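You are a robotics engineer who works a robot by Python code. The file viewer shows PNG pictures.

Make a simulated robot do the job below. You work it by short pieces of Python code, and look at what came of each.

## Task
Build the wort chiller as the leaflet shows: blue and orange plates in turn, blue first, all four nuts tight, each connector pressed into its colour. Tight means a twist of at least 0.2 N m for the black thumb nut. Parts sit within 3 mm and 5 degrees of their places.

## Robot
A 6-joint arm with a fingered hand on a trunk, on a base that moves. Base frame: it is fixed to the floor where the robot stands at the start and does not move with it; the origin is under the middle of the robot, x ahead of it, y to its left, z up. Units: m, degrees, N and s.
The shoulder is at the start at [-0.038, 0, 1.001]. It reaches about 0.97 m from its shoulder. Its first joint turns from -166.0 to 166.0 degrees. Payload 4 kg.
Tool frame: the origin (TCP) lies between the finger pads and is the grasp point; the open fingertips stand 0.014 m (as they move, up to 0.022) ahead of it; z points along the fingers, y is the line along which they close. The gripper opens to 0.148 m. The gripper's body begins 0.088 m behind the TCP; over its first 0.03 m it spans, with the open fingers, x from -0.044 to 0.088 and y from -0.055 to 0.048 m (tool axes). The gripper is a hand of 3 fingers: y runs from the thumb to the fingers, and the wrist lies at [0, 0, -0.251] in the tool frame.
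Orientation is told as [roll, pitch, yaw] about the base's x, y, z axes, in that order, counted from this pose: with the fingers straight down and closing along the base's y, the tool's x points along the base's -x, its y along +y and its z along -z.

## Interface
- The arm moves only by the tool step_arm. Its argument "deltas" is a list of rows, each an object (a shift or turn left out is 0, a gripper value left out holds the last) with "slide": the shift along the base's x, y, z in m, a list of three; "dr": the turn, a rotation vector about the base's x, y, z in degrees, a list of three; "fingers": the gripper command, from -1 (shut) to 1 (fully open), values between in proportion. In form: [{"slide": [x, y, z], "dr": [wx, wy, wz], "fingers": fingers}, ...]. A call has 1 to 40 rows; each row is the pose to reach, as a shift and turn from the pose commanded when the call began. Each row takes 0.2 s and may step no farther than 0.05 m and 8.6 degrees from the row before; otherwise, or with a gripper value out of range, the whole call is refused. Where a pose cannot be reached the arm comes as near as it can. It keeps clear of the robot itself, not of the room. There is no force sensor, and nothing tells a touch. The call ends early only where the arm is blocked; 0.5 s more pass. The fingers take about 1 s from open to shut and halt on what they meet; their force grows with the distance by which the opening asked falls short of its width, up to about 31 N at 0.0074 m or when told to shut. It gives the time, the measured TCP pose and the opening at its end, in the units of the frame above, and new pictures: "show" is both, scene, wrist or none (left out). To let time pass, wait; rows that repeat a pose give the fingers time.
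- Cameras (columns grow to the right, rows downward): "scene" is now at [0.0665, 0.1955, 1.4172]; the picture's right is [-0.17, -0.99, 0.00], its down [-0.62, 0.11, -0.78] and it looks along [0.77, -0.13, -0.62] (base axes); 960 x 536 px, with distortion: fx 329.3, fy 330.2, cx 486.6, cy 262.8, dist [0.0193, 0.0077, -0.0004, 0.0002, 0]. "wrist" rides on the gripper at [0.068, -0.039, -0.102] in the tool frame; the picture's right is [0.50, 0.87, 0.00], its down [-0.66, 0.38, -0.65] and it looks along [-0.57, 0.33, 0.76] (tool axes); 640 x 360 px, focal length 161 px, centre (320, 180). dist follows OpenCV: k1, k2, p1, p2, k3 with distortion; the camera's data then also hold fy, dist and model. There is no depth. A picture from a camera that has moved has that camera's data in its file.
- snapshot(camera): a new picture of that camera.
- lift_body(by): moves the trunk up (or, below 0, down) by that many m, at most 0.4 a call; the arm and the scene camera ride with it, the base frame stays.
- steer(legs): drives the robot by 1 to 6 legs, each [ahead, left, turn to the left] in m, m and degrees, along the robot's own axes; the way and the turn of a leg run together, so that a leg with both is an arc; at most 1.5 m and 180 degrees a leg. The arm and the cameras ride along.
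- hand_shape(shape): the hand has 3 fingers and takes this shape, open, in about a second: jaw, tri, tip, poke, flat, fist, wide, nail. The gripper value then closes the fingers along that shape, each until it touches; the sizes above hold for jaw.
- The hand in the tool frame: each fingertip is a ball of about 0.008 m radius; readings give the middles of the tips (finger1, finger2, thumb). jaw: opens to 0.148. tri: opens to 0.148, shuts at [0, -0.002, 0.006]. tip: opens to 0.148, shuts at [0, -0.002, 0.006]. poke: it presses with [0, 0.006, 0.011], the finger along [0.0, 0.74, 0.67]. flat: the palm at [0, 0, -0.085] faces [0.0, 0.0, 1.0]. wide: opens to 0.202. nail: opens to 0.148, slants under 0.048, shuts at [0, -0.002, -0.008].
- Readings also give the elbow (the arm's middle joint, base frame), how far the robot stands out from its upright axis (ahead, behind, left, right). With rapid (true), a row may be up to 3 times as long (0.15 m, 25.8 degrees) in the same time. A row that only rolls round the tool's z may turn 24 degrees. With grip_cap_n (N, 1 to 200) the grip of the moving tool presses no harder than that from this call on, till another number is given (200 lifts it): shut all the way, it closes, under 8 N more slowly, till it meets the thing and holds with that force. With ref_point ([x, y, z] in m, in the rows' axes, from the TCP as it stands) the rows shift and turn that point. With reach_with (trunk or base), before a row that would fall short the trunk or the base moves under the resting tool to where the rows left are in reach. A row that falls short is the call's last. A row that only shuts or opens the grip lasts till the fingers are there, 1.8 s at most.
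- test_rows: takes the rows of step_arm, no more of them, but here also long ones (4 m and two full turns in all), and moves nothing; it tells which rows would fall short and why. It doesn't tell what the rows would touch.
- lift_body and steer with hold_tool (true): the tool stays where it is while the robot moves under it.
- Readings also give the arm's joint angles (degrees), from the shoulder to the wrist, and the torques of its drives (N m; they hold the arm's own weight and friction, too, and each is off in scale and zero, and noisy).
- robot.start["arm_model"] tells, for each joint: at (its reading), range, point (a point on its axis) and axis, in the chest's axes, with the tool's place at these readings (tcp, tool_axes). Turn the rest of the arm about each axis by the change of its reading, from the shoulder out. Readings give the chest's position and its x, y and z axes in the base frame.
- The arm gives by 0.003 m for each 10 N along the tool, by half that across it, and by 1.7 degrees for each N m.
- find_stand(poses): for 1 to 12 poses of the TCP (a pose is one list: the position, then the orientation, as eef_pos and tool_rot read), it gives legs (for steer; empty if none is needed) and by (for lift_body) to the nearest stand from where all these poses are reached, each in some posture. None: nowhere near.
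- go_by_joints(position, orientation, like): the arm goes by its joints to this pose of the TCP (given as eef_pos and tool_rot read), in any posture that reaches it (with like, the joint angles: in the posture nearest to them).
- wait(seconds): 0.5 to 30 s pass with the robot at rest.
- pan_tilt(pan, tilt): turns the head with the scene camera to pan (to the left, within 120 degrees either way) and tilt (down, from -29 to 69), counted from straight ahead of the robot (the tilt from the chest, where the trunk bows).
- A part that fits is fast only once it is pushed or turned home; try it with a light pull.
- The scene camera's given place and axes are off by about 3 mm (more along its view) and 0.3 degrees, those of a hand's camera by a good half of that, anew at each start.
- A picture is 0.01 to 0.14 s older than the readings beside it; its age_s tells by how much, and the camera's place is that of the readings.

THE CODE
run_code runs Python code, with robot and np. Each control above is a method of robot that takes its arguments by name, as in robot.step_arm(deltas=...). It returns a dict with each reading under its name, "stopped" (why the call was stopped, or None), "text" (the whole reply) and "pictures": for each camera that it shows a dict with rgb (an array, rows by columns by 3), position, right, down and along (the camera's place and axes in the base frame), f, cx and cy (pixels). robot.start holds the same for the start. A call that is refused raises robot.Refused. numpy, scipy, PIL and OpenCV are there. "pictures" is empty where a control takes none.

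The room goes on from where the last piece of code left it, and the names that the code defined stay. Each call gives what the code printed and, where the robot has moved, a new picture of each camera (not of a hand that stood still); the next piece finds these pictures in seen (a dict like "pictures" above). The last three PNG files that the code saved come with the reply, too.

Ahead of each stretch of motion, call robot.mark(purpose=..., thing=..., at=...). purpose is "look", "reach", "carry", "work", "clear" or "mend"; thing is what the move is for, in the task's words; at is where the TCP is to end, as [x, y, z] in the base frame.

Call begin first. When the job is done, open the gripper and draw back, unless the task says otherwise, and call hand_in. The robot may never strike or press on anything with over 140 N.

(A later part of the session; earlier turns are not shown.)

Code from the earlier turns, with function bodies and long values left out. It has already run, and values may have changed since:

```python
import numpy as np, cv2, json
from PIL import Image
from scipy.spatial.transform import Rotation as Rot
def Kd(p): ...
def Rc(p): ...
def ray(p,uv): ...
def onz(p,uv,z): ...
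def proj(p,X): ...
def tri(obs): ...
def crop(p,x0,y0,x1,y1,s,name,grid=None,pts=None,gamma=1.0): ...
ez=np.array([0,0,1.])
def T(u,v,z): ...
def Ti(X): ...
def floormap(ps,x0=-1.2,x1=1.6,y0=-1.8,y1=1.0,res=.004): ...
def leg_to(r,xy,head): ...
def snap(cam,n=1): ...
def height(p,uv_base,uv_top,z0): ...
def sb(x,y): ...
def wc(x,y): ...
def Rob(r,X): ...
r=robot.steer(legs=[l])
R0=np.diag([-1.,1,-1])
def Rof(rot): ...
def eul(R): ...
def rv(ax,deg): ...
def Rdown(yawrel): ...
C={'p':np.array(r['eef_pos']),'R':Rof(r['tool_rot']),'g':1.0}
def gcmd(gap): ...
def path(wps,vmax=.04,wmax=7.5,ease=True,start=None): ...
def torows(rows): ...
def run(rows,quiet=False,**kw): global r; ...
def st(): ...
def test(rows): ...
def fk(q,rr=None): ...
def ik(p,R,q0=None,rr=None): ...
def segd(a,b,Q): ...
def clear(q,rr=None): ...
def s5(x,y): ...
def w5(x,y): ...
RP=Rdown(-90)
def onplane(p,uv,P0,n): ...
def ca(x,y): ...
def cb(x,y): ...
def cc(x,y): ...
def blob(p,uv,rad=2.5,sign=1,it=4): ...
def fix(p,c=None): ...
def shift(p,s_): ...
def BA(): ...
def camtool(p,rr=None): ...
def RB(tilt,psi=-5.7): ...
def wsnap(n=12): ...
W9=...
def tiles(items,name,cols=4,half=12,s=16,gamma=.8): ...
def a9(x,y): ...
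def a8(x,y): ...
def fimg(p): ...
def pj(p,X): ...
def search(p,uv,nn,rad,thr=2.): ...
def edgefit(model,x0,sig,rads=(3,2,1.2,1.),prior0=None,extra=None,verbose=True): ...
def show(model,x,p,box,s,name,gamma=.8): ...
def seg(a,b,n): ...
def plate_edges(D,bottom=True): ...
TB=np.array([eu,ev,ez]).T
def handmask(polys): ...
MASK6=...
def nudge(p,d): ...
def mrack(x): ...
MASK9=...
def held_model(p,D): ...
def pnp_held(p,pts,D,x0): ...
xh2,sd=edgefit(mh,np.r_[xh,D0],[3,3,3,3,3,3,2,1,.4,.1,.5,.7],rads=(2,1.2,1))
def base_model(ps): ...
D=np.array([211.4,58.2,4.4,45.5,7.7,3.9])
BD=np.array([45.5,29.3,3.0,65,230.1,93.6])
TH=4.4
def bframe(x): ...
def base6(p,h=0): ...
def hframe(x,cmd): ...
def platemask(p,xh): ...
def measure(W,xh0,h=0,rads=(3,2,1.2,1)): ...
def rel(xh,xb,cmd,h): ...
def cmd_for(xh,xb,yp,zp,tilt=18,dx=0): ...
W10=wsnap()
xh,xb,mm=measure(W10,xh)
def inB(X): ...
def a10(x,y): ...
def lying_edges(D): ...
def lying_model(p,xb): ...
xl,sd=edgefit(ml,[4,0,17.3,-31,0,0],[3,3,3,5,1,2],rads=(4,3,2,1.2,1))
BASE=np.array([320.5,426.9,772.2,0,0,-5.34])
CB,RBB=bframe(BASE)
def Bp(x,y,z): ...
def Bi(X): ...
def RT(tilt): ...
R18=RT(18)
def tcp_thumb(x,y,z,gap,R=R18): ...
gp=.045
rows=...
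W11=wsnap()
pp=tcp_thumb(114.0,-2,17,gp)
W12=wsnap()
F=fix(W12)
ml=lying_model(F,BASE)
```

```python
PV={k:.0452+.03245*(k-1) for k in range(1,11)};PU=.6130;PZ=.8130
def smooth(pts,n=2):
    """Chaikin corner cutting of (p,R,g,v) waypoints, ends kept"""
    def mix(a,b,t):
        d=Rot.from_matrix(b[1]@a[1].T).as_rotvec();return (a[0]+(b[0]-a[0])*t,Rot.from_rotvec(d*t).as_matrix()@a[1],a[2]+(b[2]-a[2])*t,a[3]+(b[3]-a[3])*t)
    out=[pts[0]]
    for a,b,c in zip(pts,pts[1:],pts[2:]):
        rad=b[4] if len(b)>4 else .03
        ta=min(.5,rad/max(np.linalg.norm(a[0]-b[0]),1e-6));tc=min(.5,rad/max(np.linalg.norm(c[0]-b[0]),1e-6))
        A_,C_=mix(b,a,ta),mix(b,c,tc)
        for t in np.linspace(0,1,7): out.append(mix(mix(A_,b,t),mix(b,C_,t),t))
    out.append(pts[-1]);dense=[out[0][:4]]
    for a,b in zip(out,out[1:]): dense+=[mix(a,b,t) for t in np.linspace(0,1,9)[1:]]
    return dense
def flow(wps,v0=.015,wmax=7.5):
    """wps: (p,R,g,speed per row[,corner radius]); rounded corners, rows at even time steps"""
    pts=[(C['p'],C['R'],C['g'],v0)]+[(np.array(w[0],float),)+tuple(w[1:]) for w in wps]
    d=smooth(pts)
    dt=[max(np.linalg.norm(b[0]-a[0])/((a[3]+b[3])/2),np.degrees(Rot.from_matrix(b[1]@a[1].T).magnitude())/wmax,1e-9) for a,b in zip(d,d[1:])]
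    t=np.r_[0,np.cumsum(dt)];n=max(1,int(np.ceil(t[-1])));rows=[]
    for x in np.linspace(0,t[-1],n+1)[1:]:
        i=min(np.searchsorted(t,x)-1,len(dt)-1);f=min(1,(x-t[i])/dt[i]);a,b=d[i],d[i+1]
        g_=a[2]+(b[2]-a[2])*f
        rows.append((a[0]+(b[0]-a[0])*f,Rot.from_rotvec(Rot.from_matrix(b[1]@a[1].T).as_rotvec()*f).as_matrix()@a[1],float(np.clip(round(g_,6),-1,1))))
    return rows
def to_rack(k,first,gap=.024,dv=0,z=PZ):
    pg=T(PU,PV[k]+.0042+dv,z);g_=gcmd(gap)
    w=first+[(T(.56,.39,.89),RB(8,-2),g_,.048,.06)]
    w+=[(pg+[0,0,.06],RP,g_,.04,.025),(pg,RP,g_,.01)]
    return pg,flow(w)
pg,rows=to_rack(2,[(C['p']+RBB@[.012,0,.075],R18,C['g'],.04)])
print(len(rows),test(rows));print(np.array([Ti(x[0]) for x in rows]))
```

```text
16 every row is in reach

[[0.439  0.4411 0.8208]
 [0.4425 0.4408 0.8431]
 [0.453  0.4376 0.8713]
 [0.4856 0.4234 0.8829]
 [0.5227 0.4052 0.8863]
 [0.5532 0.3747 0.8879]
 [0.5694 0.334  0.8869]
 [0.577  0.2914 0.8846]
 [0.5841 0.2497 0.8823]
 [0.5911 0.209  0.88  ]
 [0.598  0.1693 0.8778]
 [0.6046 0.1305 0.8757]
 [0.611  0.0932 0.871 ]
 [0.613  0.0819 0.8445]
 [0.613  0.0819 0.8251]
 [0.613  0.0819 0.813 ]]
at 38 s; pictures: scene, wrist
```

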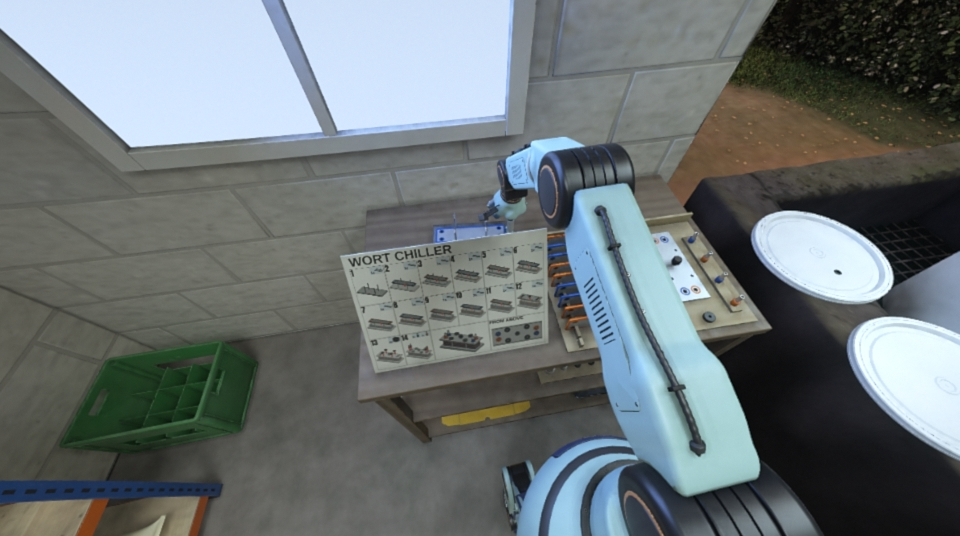

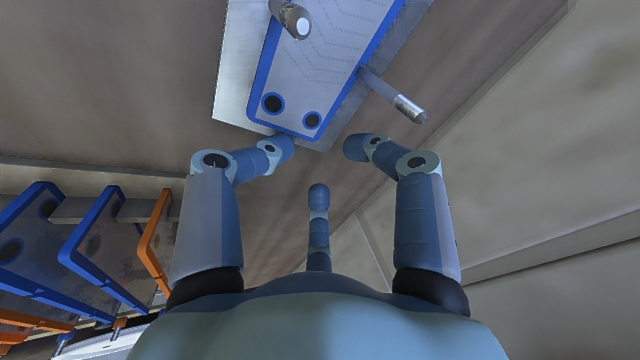

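```python
def quant(rows):
    """no opening changes under 3.5 mm"""
    gs=[x[2] for x in rows];cur=C['g'];out=[]
    for i,x in enumerate(rows):
        j=i
        while j+1<len(gs) and gs[j+1]!=gs[j] and (gs[j+1]-gs[j])*(gs[i]-cur)>0: j+=1
        g_=gs[i]
        if abs(gs[j]-g_)<.05: g_=gs[j]
        if abs(g_-cur)>=.047: cur=g_
        out.append((x[0],x[1],cur))
    return out
def to_rack(k,first,gap=.024,dv=0):
    ph=T(PU,PV[k]+.0042+dv,.846);g_=gcmd(gap)
    w=first+[(T(.555,.395,.89),RB(8,-2),g_,.048,.06)] if k<8 else first
    w=w+[(ph+[0,0,.028],RP,g_,.035,.025),(ph,RP,g_,.012)]
    return ph,quant(flow(w))
ph,rows=to_rack(2,[(C['p']+RBB@[.012,0,.075],R18,C['g'],.04)])
print([round(x[2],3) for x in rows])
robot.mark(purpose="reach",thing="orange plate",at=list(ph-[0,0,.033]))
run(rows)
W13=wsnap()
def rack_model(p):
    P,Tn=plate_edges(D)
    def m(x):
        R=TB@Rot.from_rotvec(np.radians(x[3:])).as_matrix();return [(p,T(*(x[:3]*1e-3))+P@R.T,Tn@R.T,1)]
    return m
def find_plate(W,k,name='a.png'):
    F=fix(W);F['mask']=MASK6;m=rack_model(F)
    x,sd=edgefit(m,[PU*1e3,PV[k]*1e3,793,0,0,0],[2,3,1.5,1,.3,.5],rads=(3,2,1.2,1))
    c=T(*(x[:3]*1e-3));top=Ti(c+TB@Rot.from_rotvec(np.radians(x[3:])).as_matrix()@[0,0,D[1]/2e3])
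    print('plate',k,x.round(2),'top',top,'cam',camtool(W))
    if name: show(m,x,W,(250,0,450,240),5,name)
    return top
top=find_plate(W13,2)
```

```text
[np.float64(-0.391), np.float64(-0.391), np.float64(-0.391), -0.491, -0.588, -0.675, -0.675, -0.675, -0.675, -0.675, -0.675, -0.675, -0.675, -0.675, -0.675]
t 41.2 uvz [0.6122 0.0826 0.848 ] err mm [-0.8  0.8  2. ] deg [ 0.   0.1 -0.2] gap 0.0236 
  J [23.5, 34.0, 0.0, 125.0, 8.8, 16.0, -31.8] tq [0.29, -11.93, -0.29, -3.21, -0.07, -0.06, -0.07] 
  tips [[0.0175, 0.0101, 0.006], [-0.0168, 0.0099, 0.0066], [0.0003, -0.0202, 0.006]]
n 181 median px 0.12459757825371065
plate 2 [612.09  79.25 793.54  -0.43   0.13   0.01] top [0.6122 0.0795 0.8226] cam (array([ 0.0683, -0.0377, -0.0992]), array([ 0.069 , -0.0366, -0.1013]))
at 41 s; pictures: scene, wrist, a.png
```

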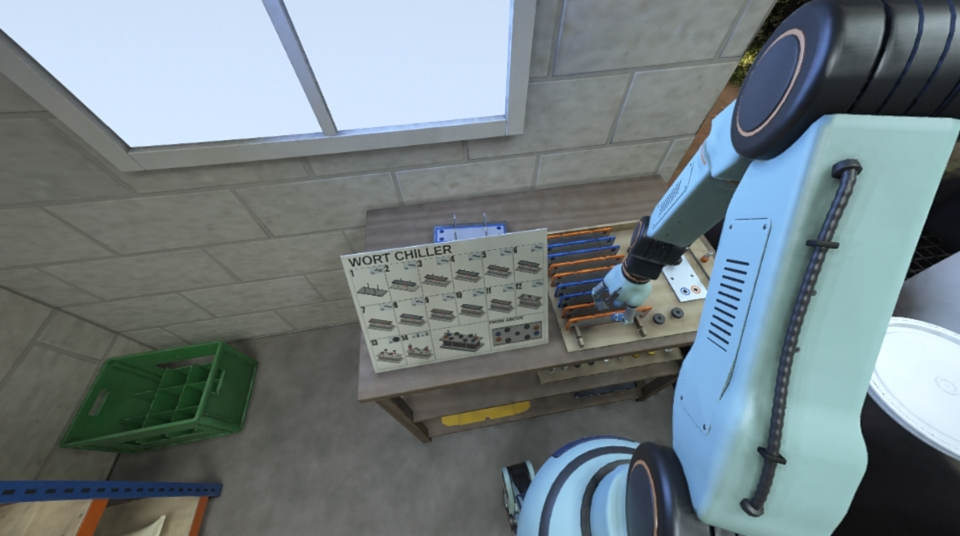

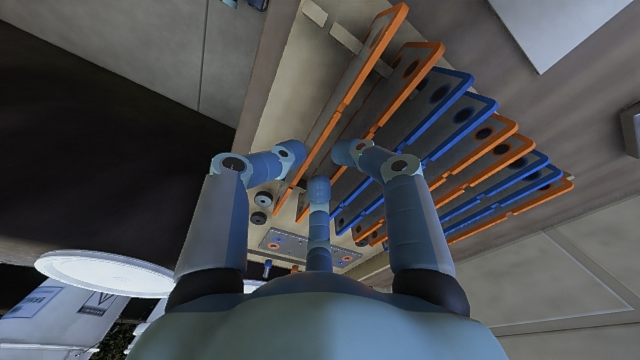

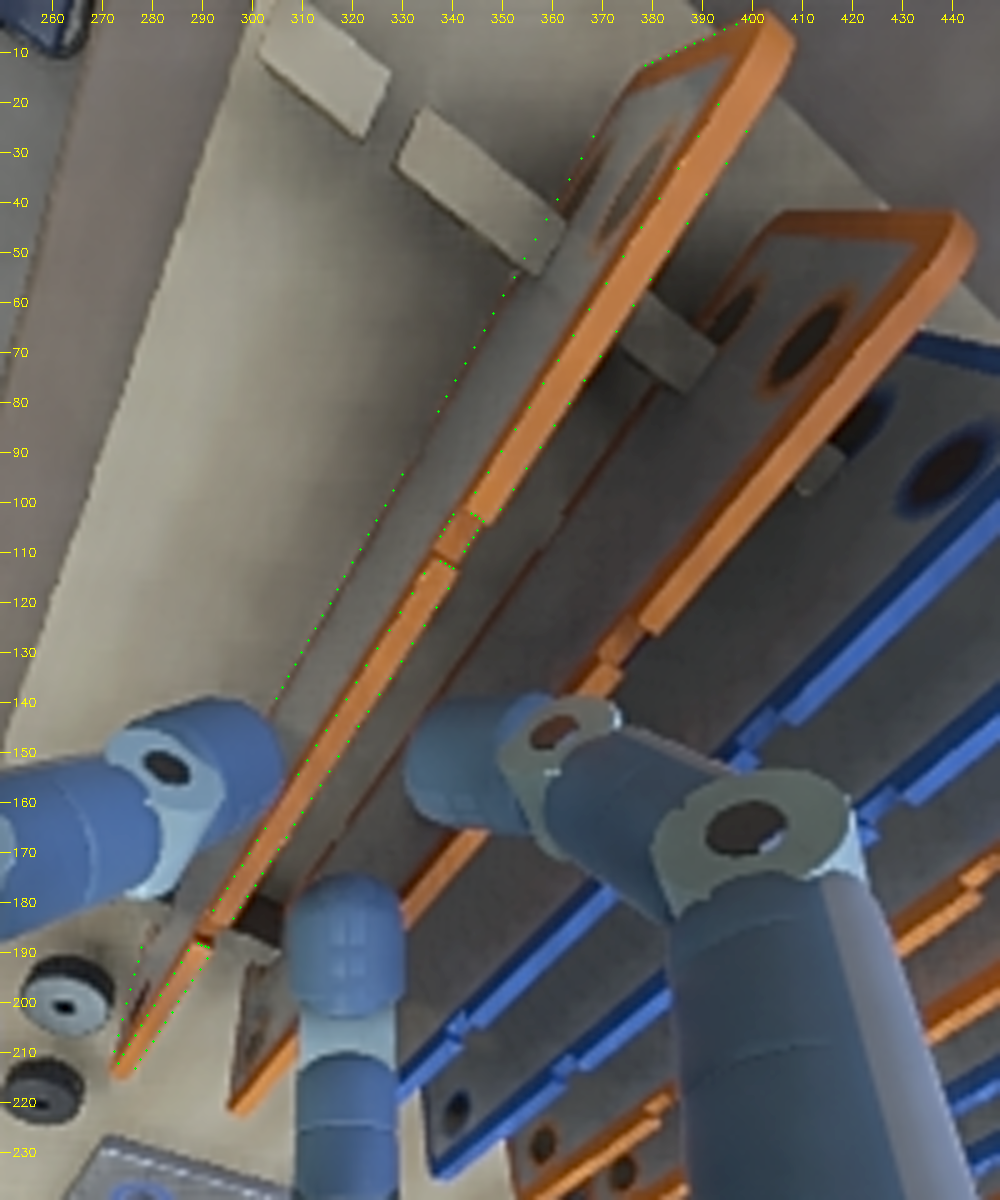

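```python
sa=np.radians(40.85);e_=np.array([-np.sqrt(3)/2,.5,0])
CAMP=np.array([.0678,-.0391,-.1017]);CAMR=np.array([[.5,np.sqrt(3)/2,0],np.cos(sa)*e_-np.sin(sa)*ez,np.sin(sa)*e_+np.cos(sa)*ez]).T
def bycmd(p):
    q=dict(p);pt,Rt=p['cmd'];q['position']=pt+Rt@CAMP;q['right'],q['down'],q['along']=(Rt@CAMR).T;q['rawpos']=p['position'];return q
_wsnap=wsnap
def wsnap(n=12): return bycmd(_wsnap(n))
camtool=lambda p:(1e3*(p.get('rawpos',p['position'])-p['position'])@TB).round(1)
W13=bycmd(W13);top=find_plate(W13,2,None)
xh9,xb9,_=measure(bycmd(W9),xh2[:6]+[0,0,2,0,0,0])
def grasp_plate(top,depth=.015,off=.0036):
    pg=T(top[0],top[1]+off,top[2]-depth+.006)
    rows=flow([(pg,RP,C['g'],.01)])+[(pg,RP,-1.)]
    run(rows,grip_cap_n=8);return pg
pg=grasp_plate(top)
W14=wsnap()
F=fix(W14);F['mask']=MASK9;mh=held_model(F,D);xh,sd=edgefit(mh,[0,-4,-20,0,0,0],[3,3,3,3,3,3]);print(xh)
show(mh,xh,W14,(250,0,470,250),5,'a.png');
```

```text
n 181 median px 0.11685777285568086
plate 2 [613.66  76.82 794.07  -0.5   -0.04   0.11] top [0.6136 0.0771 0.8232] cam [-1.2  2.5 -0.4]
n 160 median px 0.06458168483818184
n 112 median px 0.1184074222715219
held [ -0.44  -3.   -15.66  -0.82   0.54  -1.6 ] base [320.22 425.73 773.43  -0.05  -0.    -5.11] sd [0.06 0.09 0.25 0.16 0.09 0.05]
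 lower notch [ 8.04 -0.03 83.09] lower notch [ 7.97 -3.13 81.5 ] tilt 17.2
t 43.3 uvz [0.6135 0.0796 0.814 ] err mm [-0.1 -1.  -0.2] deg [ 0.   0.1 -0.2] gap 0.0026 
  J [23.7, 38.8, 0.0, 124.2, 11.6, 12.1, -34.9] tq [0.25, -12.33, -0.28, -2.64, 0.03, -0.12, -0.14] 
  tips [[0.0056, 0.0055, 0.0072], [-0.0083, 0.0061, 0.0063], [0.0007, -0.0112, 0.0071]]
n 166 median px 0.12406569237954296
[ -0.751   -2.5135 -20.3782   0.9055   0.0013   0.1592]
at 43 s; pictures: scene, wrist, a.png
```

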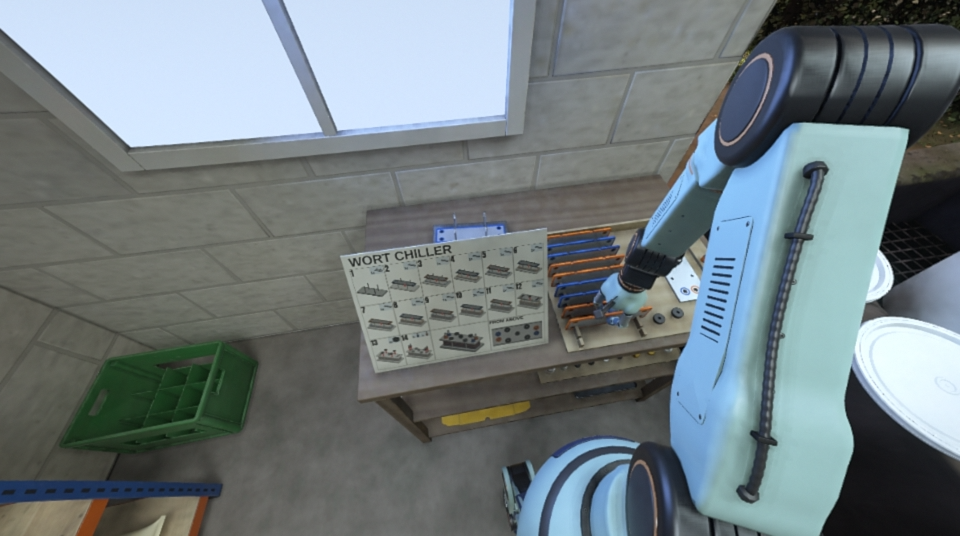

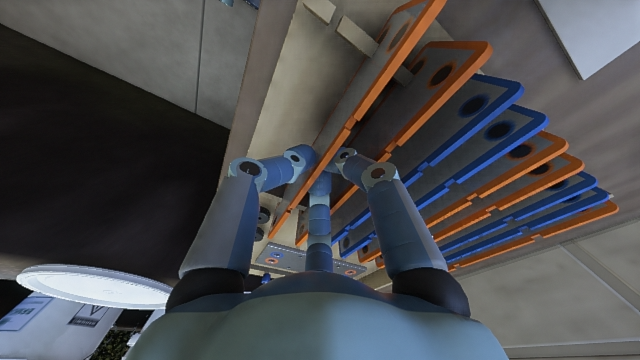

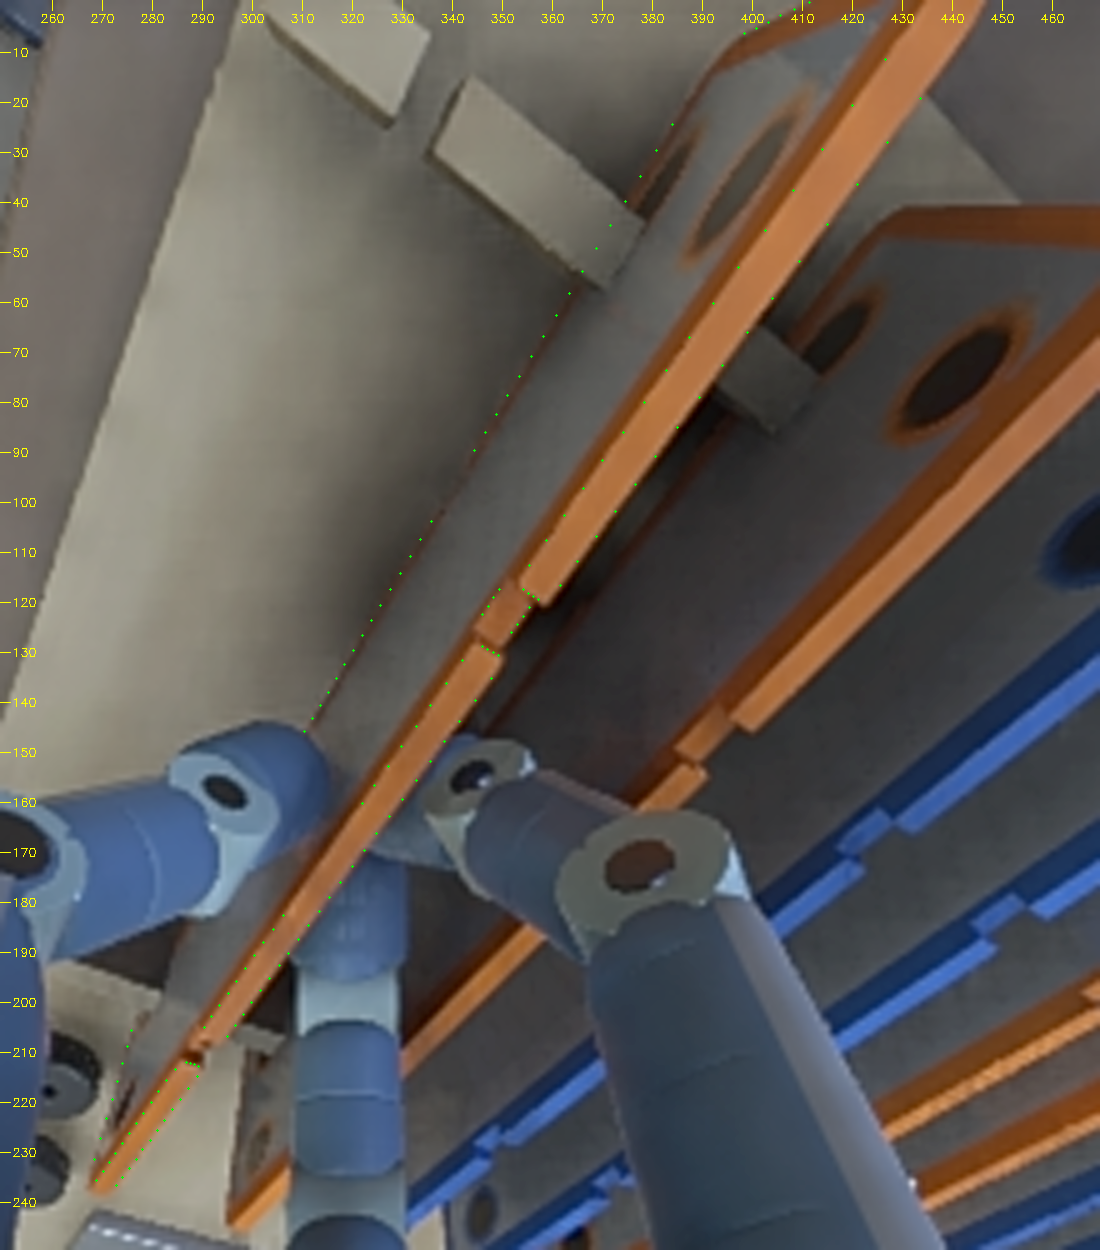

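```python
BASE=np.array([320.4,426.2,772.8,0,0,-5.2]);CB,RBB=bframe(BASE);R18=RT(18)
def carry_plate(xh,h,k):
    pg=C['p'].copy();v=Ti(pg)[1]
    p1,R1=cmd_for(xh,BASE,15,h+11);p0,_=cmd_for(xh,BASE,12,82)
    w=[(pg+[0,0,.022],RP,-1,.016,.005),(T(PU,v,.908),RP,-1,.035,.02)]
    if v<.27: w+=[(T(.585,.375,.915),RB(9,-2.5),-1,.046,.06)]
    w+=[(p0,R1,-1,.03,.018),(p1,R1,-1,.012)]
    rows=flow(w,v0=.008);return p1,rows
p1,rows=carry_plate(xh,TH,2)
print(len(rows));print(np.array([np.r_[Ti(x[0]),Bi(x[0])] for x in rows]))
robot.mark(purpose="carry",thing="orange plate",at=list(p1))
run(rows)
W15=wsnap()
xh,xb,mm=measure(W15,xh,TH)
show(mm,None,W15,(230,0,470,260),6,'a.png');
```

```text
23
[[   0.6136    0.0807    0.8234  323.3529 -317.5333   50.5725]
 [   0.6136    0.0807    0.8364  323.3408 -317.5344   63.5515]
 [   0.6135    0.0807    0.8539  323.1949 -317.5476   81.0856]
 [   0.6133    0.0807    0.8764  322.9938 -317.566   103.6328]
 [   0.6125    0.0866    0.9038  321.65   -311.7255  131.0319]
 [   0.6093    0.1196    0.9089  315.4867 -279.1088  136.127 ]
 [   0.6059    0.155     0.9098  308.9344 -244.2126  136.9677]
 [   0.6024    0.1918    0.9106  302.118  -207.9092  137.8422]
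 [   0.5988    0.2298    0.9115  295.0739 -170.3931  138.7459]
 [   0.5951    0.2692    0.9125  287.7655 -131.4697  139.6836]
 [   0.5912    0.31      0.9135  280.1972  -91.1623  140.6546]
 [   0.5804    0.3506    0.9141  265.7818  -51.7142  141.2755]
 [   0.5496    0.3788    0.9133  232.5327  -26.4771  140.5435]
 [   0.5105    0.3899    0.9117  192.6495  -18.9554  138.9166]
 [   0.4727    0.3974    0.91    154.245   -14.8595  137.2465]
 [   0.4369    0.4046    0.9085  117.946   -10.9881  135.6679]
 [   0.4031    0.4113    0.907    83.705    -7.3363  134.1789]
 [   0.3712    0.4177    0.9056   51.361    -3.8867  132.7723]
 [   0.341     0.4237    0.9042   20.7072   -0.6174  131.4392]
 [   0.3217    0.4282    0.8889    1.0779    2.1267  116.142 ]
 [   0.3214    0.4293    0.8669    0.758     3.1517   94.1307]
 [   0.3215    0.43      0.85      0.758     3.9166   77.1509]
 [   0.3216    0.4306    0.8368    0.758     4.5102   63.9717]]
t 48.4 uvz [0.3224 0.4308 0.8366] err mm [ 0.8  0.2 -0.2] deg [ 0.1  0.  -0.2] gap 0.0016 
  J [-12.1, 61.5, 0.0, 61.9, -10.7, 35.0, 25.3] tq [-0.73, -18.38, -0.28, -6.34, -0.08, -0.42, -0.06] 
  tips [[0.0064, 0.0052, 0.0068], [-0.0067, 0.0053, 0.0048], [-0.0009, -0.0111, 0.0065]]
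n 163 median px 0.12291197669269216
n 46 median px 0.15656526651138702
held [ -2.34  -2.86 -18.8    1.3    1.62   0.51] base [320.21 425.46 771.85  -0.13  -0.11  -5.4 ] sd [0.18 0.31 1.19 0.18 0.15 0.15]
 lower notch [-2.27 14.29 14.68] lower notch [-2.32 15.92 12.22] tilt 18.6
at 48 s; pictures: scene, wrist, a.png
```

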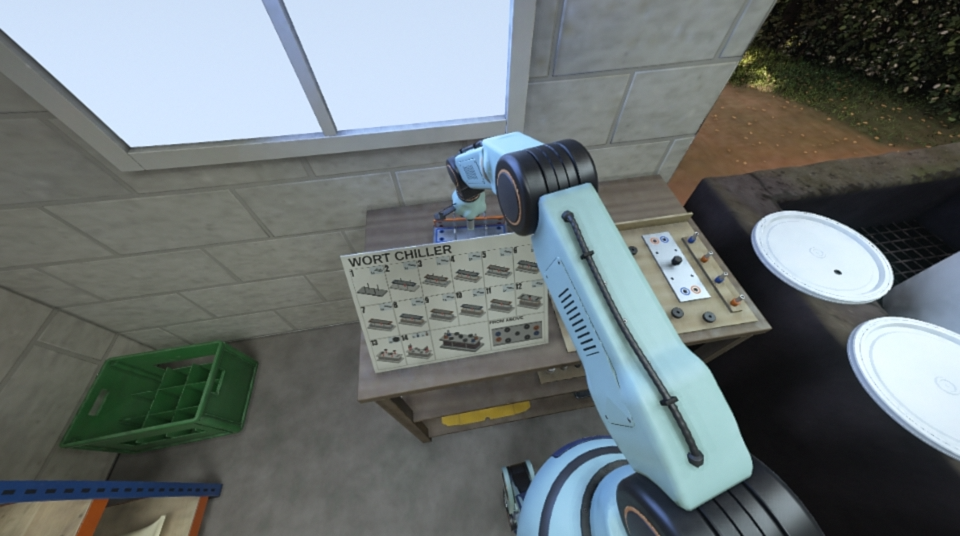

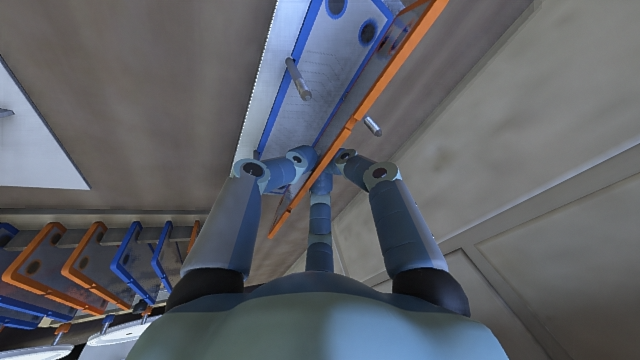

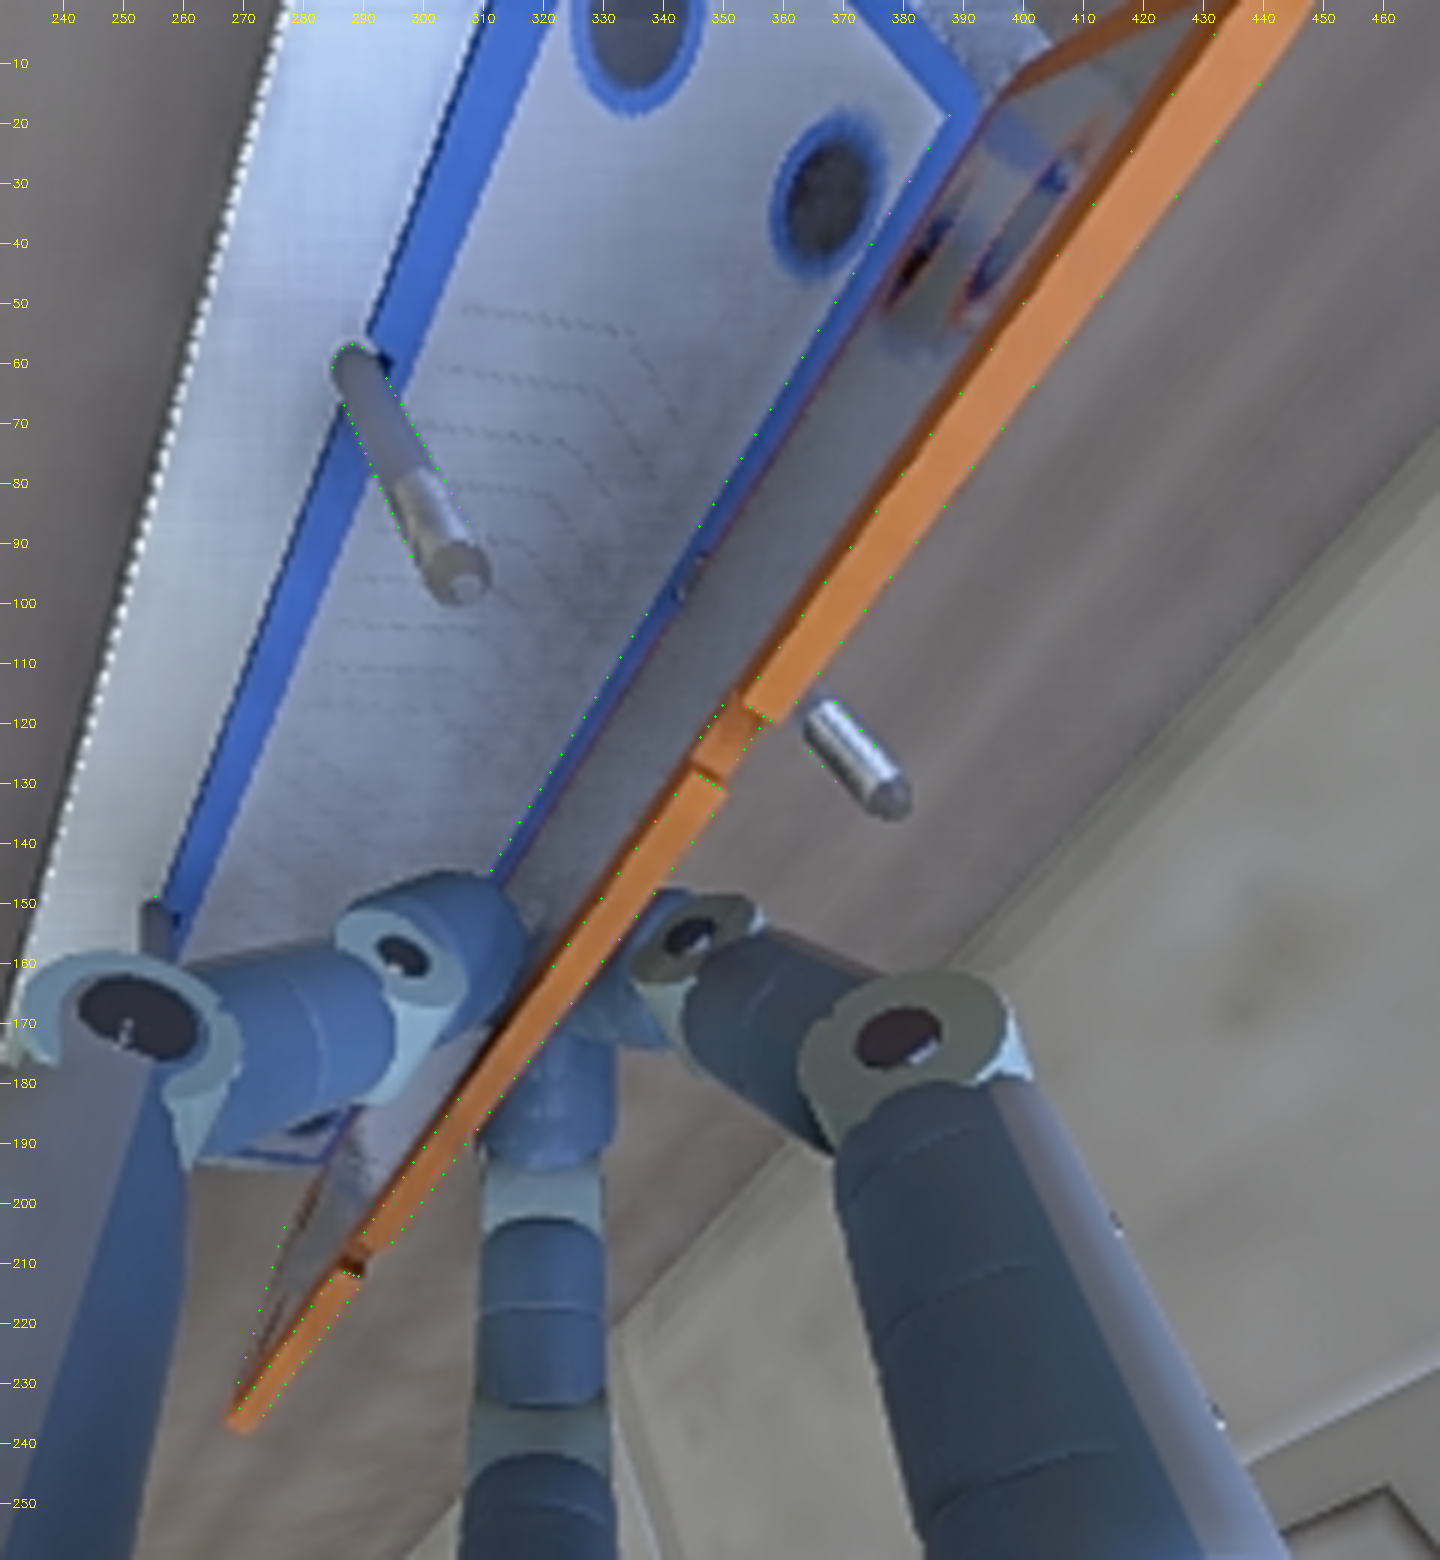

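```python
def plate_edges(D,bottom=True):
    L,Wd,t,a,nw,nd=D;E=[];h=Wd/2
    for x0,x1,n in [(-L/2+7,-a-nw/2-1,24),(-a+nw/2+1,a-nw/2-1,24),(a+nw/2+1,L/2-7,12)]:
        E+=[seg((x0,-t/2,h),(x1,-t/2,h),n),seg((x0,t/2,h),(x1,t/2,h),n)]
        if bottom and x0<0: E+=[seg((x0,-t/2,-h),(x1,-t/2,-h),n//2)]
    E+=[seg((-L/2,-t/2,-h+6),(-L/2,-t/2,h-20),14),seg((L/2,-t/2,-h+7),(L/2,-t/2,h-7),8)]
    for x in (-a-nw/2,-a+nw/2,a+nw/2): E+=[seg((x,-t/2+.7,h),(x,t/2-.7,h),7)]
    E+=[seg((-a-nw/2+1.5,y,h-nd),(-a+nw/2-1.5,y,h-nd),4) for y in (-t/2,t/2)]
    return np.vstack([e[0] for e in E])*1e-3,np.vstack([e[1] for e in E])
F=fix(W14);F['mask']=MASK9;xh0,sd=edgefit(held_model(F,D),[0,-3,-20,0,0,0],[3,3,3,3,3,3]);print(xh0)
xh,xb,mm=measure(W15,xh0,TH,rads=(1.3,1,1))
def showm(mm,W,name='a.png'):
    a=show(mm,None,W,(275,0,445,150),8,None);b=show(mm,None,W,(245,140,310,245),11,None)
    o=np.zeros((1200,1360+715,3),np.uint8);o[:,:1360]=a;o[:1155,1360:]=b;Image.fromarray(o).save(name)
showm(mm,W15)
```

```text
n 185 median px 0.13065678178286994
[ -0.7295  -2.5171 -20.3906   0.8888  -0.0259   0.1527]
n 178 median px 0.11060395097984448
n 48 median px 0.18726143649666743
held [ -1.55  -2.63 -19.8    1.     0.83   0.21] base [320.2  425.62 771.42  -0.13  -0.1   -5.25] sd [0.16 0.2  0.66 0.18 0.15 0.13]
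 lower notch [-1.05 15.04 13.64] lower notch [-1.06 15.6  12.25] tilt 18.2
at 48 s; pictures: none, as the robot has not moved
```

View /workdir/runs/start0/a.png

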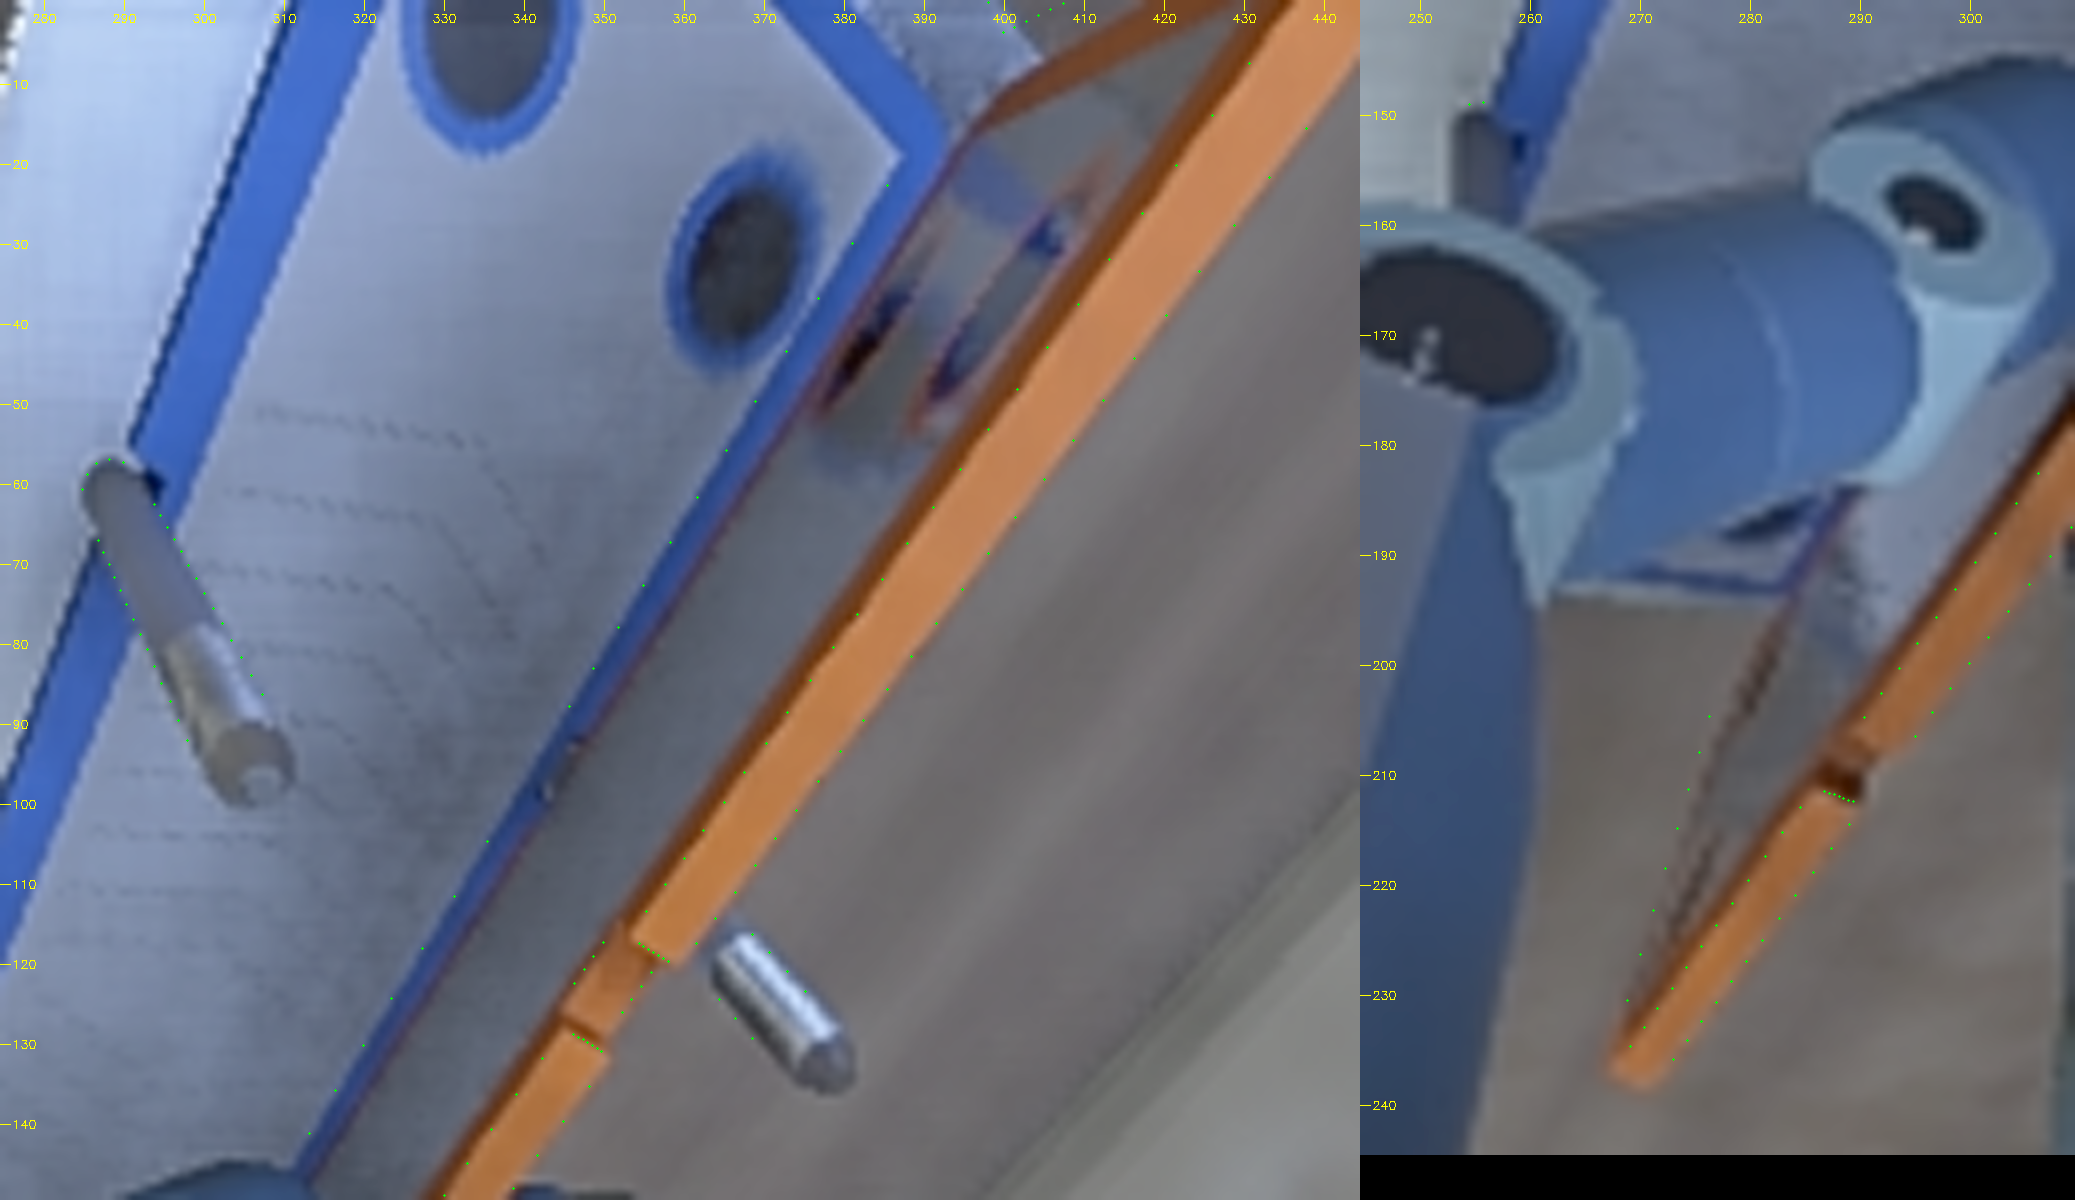

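```python
def chroma(p,col):
    f=p['f32'];c=(f[...,0]-f[...,2])/(f.sum(2)+30);return (c if col=='O' else -c).astype(np.float32)
def samp(im,uv): return cv2.remap(im,uv[None,:,0].astype(np.float32),uv[None,:,1].astype(np.float32),cv2.INTER_LINEAR,borderMode=cv2.BORDER_REPLICATE)[0]
def coarse_tilt(F,xh,col):
    L,Wd,t,a=D[:4];h=Wd/2;ch=chroma(F,col);best=[]
    rim=np.vstack([seg((-L/2+8,-t/2,-h+2.5),(-a-6,-t/2,-h+2.5),20)[0],seg((-a+6,-t/2,-h+2.5),(-8,-t/2,-h+2.5),14)[0],seg((-L/2+2.5,-t/2,-h+6),(-L/2+2.5,-t/2,-h+22),12)[0]])
    inn=np.vstack([seg((-L/2+30,-t/2,-h+13),(-a-6,-t/2,-h+13),20)[0],seg((-a+6,-t/2,-h+13),(-8,-t/2,-h+13),14)[0],seg((-L/2+8,-t/2,-h+6),(-L/2+8,-t/2,-h+22),12)[0]])
    Rx=Rot.from_rotvec(np.radians(xh[3:6])).as_matrix();topc=xh[:3]+Rx@[0,0,h]
    for d in np.arange(-12,14,.25):
        R_=Rx@rv([1,0,0],d);x=np.r_[topc-R_@[0,0,h],Rot.from_matrix(R_).as_rotvec(degrees=True)]
        c,R=hframe(x,F['cmd']);best.append((np.mean(samp(ch,pj(F,c+rim@R.T*1e-3))-samp(ch,pj(F,c+inn@R.T*1e-3))),d,x))
    b=max(best,key=lambda z:z[0]);print('coarse tilt',b[1],round(float(b[0]),3));return b[2]
def held_top(F):
    P,Tn=plate_edges(D,False);k=P[:,2]>.02;P,Tn=P[k],Tn[k]
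    def m(x):
        c,R=hframe(x,F['cmd']);return [(F,c+P@R.T,Tn@R.T,1)]
    return m
def fit_held(W,xh0,col):
    F=fix(W);F['mask']=MASK9
    x,_=edgefit(held_top(F),xh0,[2,2,2,1,2,2],rads=(3,2,1.2),verbose=False)
    x=coarse_tilt(F,x,col)
    mh=held_model(F,D);x,sd=edgefit(mh,x,[2,2,2,1,2,2],rads=(1.5,1,1))
    return F,mh,x
def measure(W,xh0,h,col):
    F,mh,xh=fit_held(W,xh0,col)
    B=dict(F);B['mask']=platemask2(F,xh);mb=base6(B,h)
    xb,sb_=edgefit(mb,BASE,[1.,1.,1.,.2,.2,.25],rads=(2,1.2,1))
    print('held',xh.round(2),'base',xb.round(2),'sd',sb_.round(2))
    rel(xh,xb,W['cmd'],h)
    return xh,xb,(lambda x:mh(xh)+mb(xb))
def platemask2(p,xh):
    c,R=hframe(xh,p['cmd']);L,Wd,t=D[:3]
    P=np.array([[sx*L/2,sy*t/2,sz*Wd/2] for sx in(-1,1) for sy in(-1,1) for sz in(-1,1)])*1e-3
    m=MASK9.copy();cv2.fillConvexPoly(m,cv2.convexHull(pj(p,c+P@R.T).round().astype(np.int32)),1)
    return cv2.dilate(m,np.ones((3,3),np.uint8))
def base6(p,h=0):
    a,b,rr,H,BL,BW=BD
    def m(x):
        c,R=bframe(x);cam=R.T@(p['position']-c)*1e3;E=[]
        for sx in(-1,1):
            for sy in(-1,1):
                o=np.array([sx*a,sy*b,0]);d=cam-o;d[2]=0;dist=np.linalg.norm(d);d/=dist;n=np.array([-d[1],d[0],0]);k=rr/dist
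                for sg in(-1,1):
                    w=rr*(k*d+sg*n*np.sqrt(1-k*k));E.append(seg(o+w+[0,0,h+2],o+w+[0,0,H-5],20))
                if sy<0 and h<14:
                    an=np.radians([-50,-25,0,25,50]);E.append((o+rr*(np.cos(an)[:,None]*d+np.sin(an)[:,None]*n),-np.sin(an)[:,None]*d+np.cos(an)[:,None]*n))
        if h==0: E+=[seg((-BL/2+2,BW/2,0),(BL/2-2,BW/2,0),30)]
        E+=[seg((-BL/2+2,NEAR,0),(BL/2-2,NEAR,0),30),seg((BL/2,-BW/2+2,0),(BL/2,BW/2-2,0),14),seg((-BL/2,-BW/2+2,0),(-BL/2,BW/2-2,0),20)]
        return [(p,c+np.vstack([e[0] for e in E])@R.T*1e-3,np.vstack([e[1] for e in E])@R.T,1)]
    return m
NEAR=-BD[5]/2
xh,xb,mm=measure(W15,xh0,TH,'O')
showm(mm,W15,'b.png')
```

```text
coarse tilt -3.75 0.195
n 164 median px 0.12122003588245205
n 81 median px 0.21614329837660878
held [ -2.    -3.85 -19.25  -0.97   1.28   0.39] base [320.03 425.79 771.96  -0.21  -0.09  -4.96] sd [0.12 0.09 0.43 0.16 0.14 0.07]
 lower notch [-1.47 12.57 13.37] lower notch [-1.49 13.13 11.38] tilt 16.4
at 48 s; pictures: none, as the robot has not moved
```

```python
def chroma(p,col):
    f=p['f32'];c=(f[...,0]-f[...,2])/(f.sum(2)+30)
    return (np.maximum(c,-.03) if col=='O' else np.maximum(-c,.06)).astype(np.float32)
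xh,xb,mm=measure(W15,xh0,TH,'O')
showm(mm,W15,'c1.png')
```

```text
coarse tilt 2.0 0.075
n 186 median px 0.11742960118584139
n 85 median px 0.20877922521317702
held [ -1.02  -1.04 -20.37   3.72   0.26  -0.04] base [320.   425.75 772.02  -0.23  -0.08  -4.96] sd [0.06 0.08 0.29 0.16 0.1  0.07]
 lower notch [ 0.06 18.47 12.97] lower notch [ 0.05 17.94 12.36] tilt 21.1
at 48 s; pictures: none, as the robot has not moved
```

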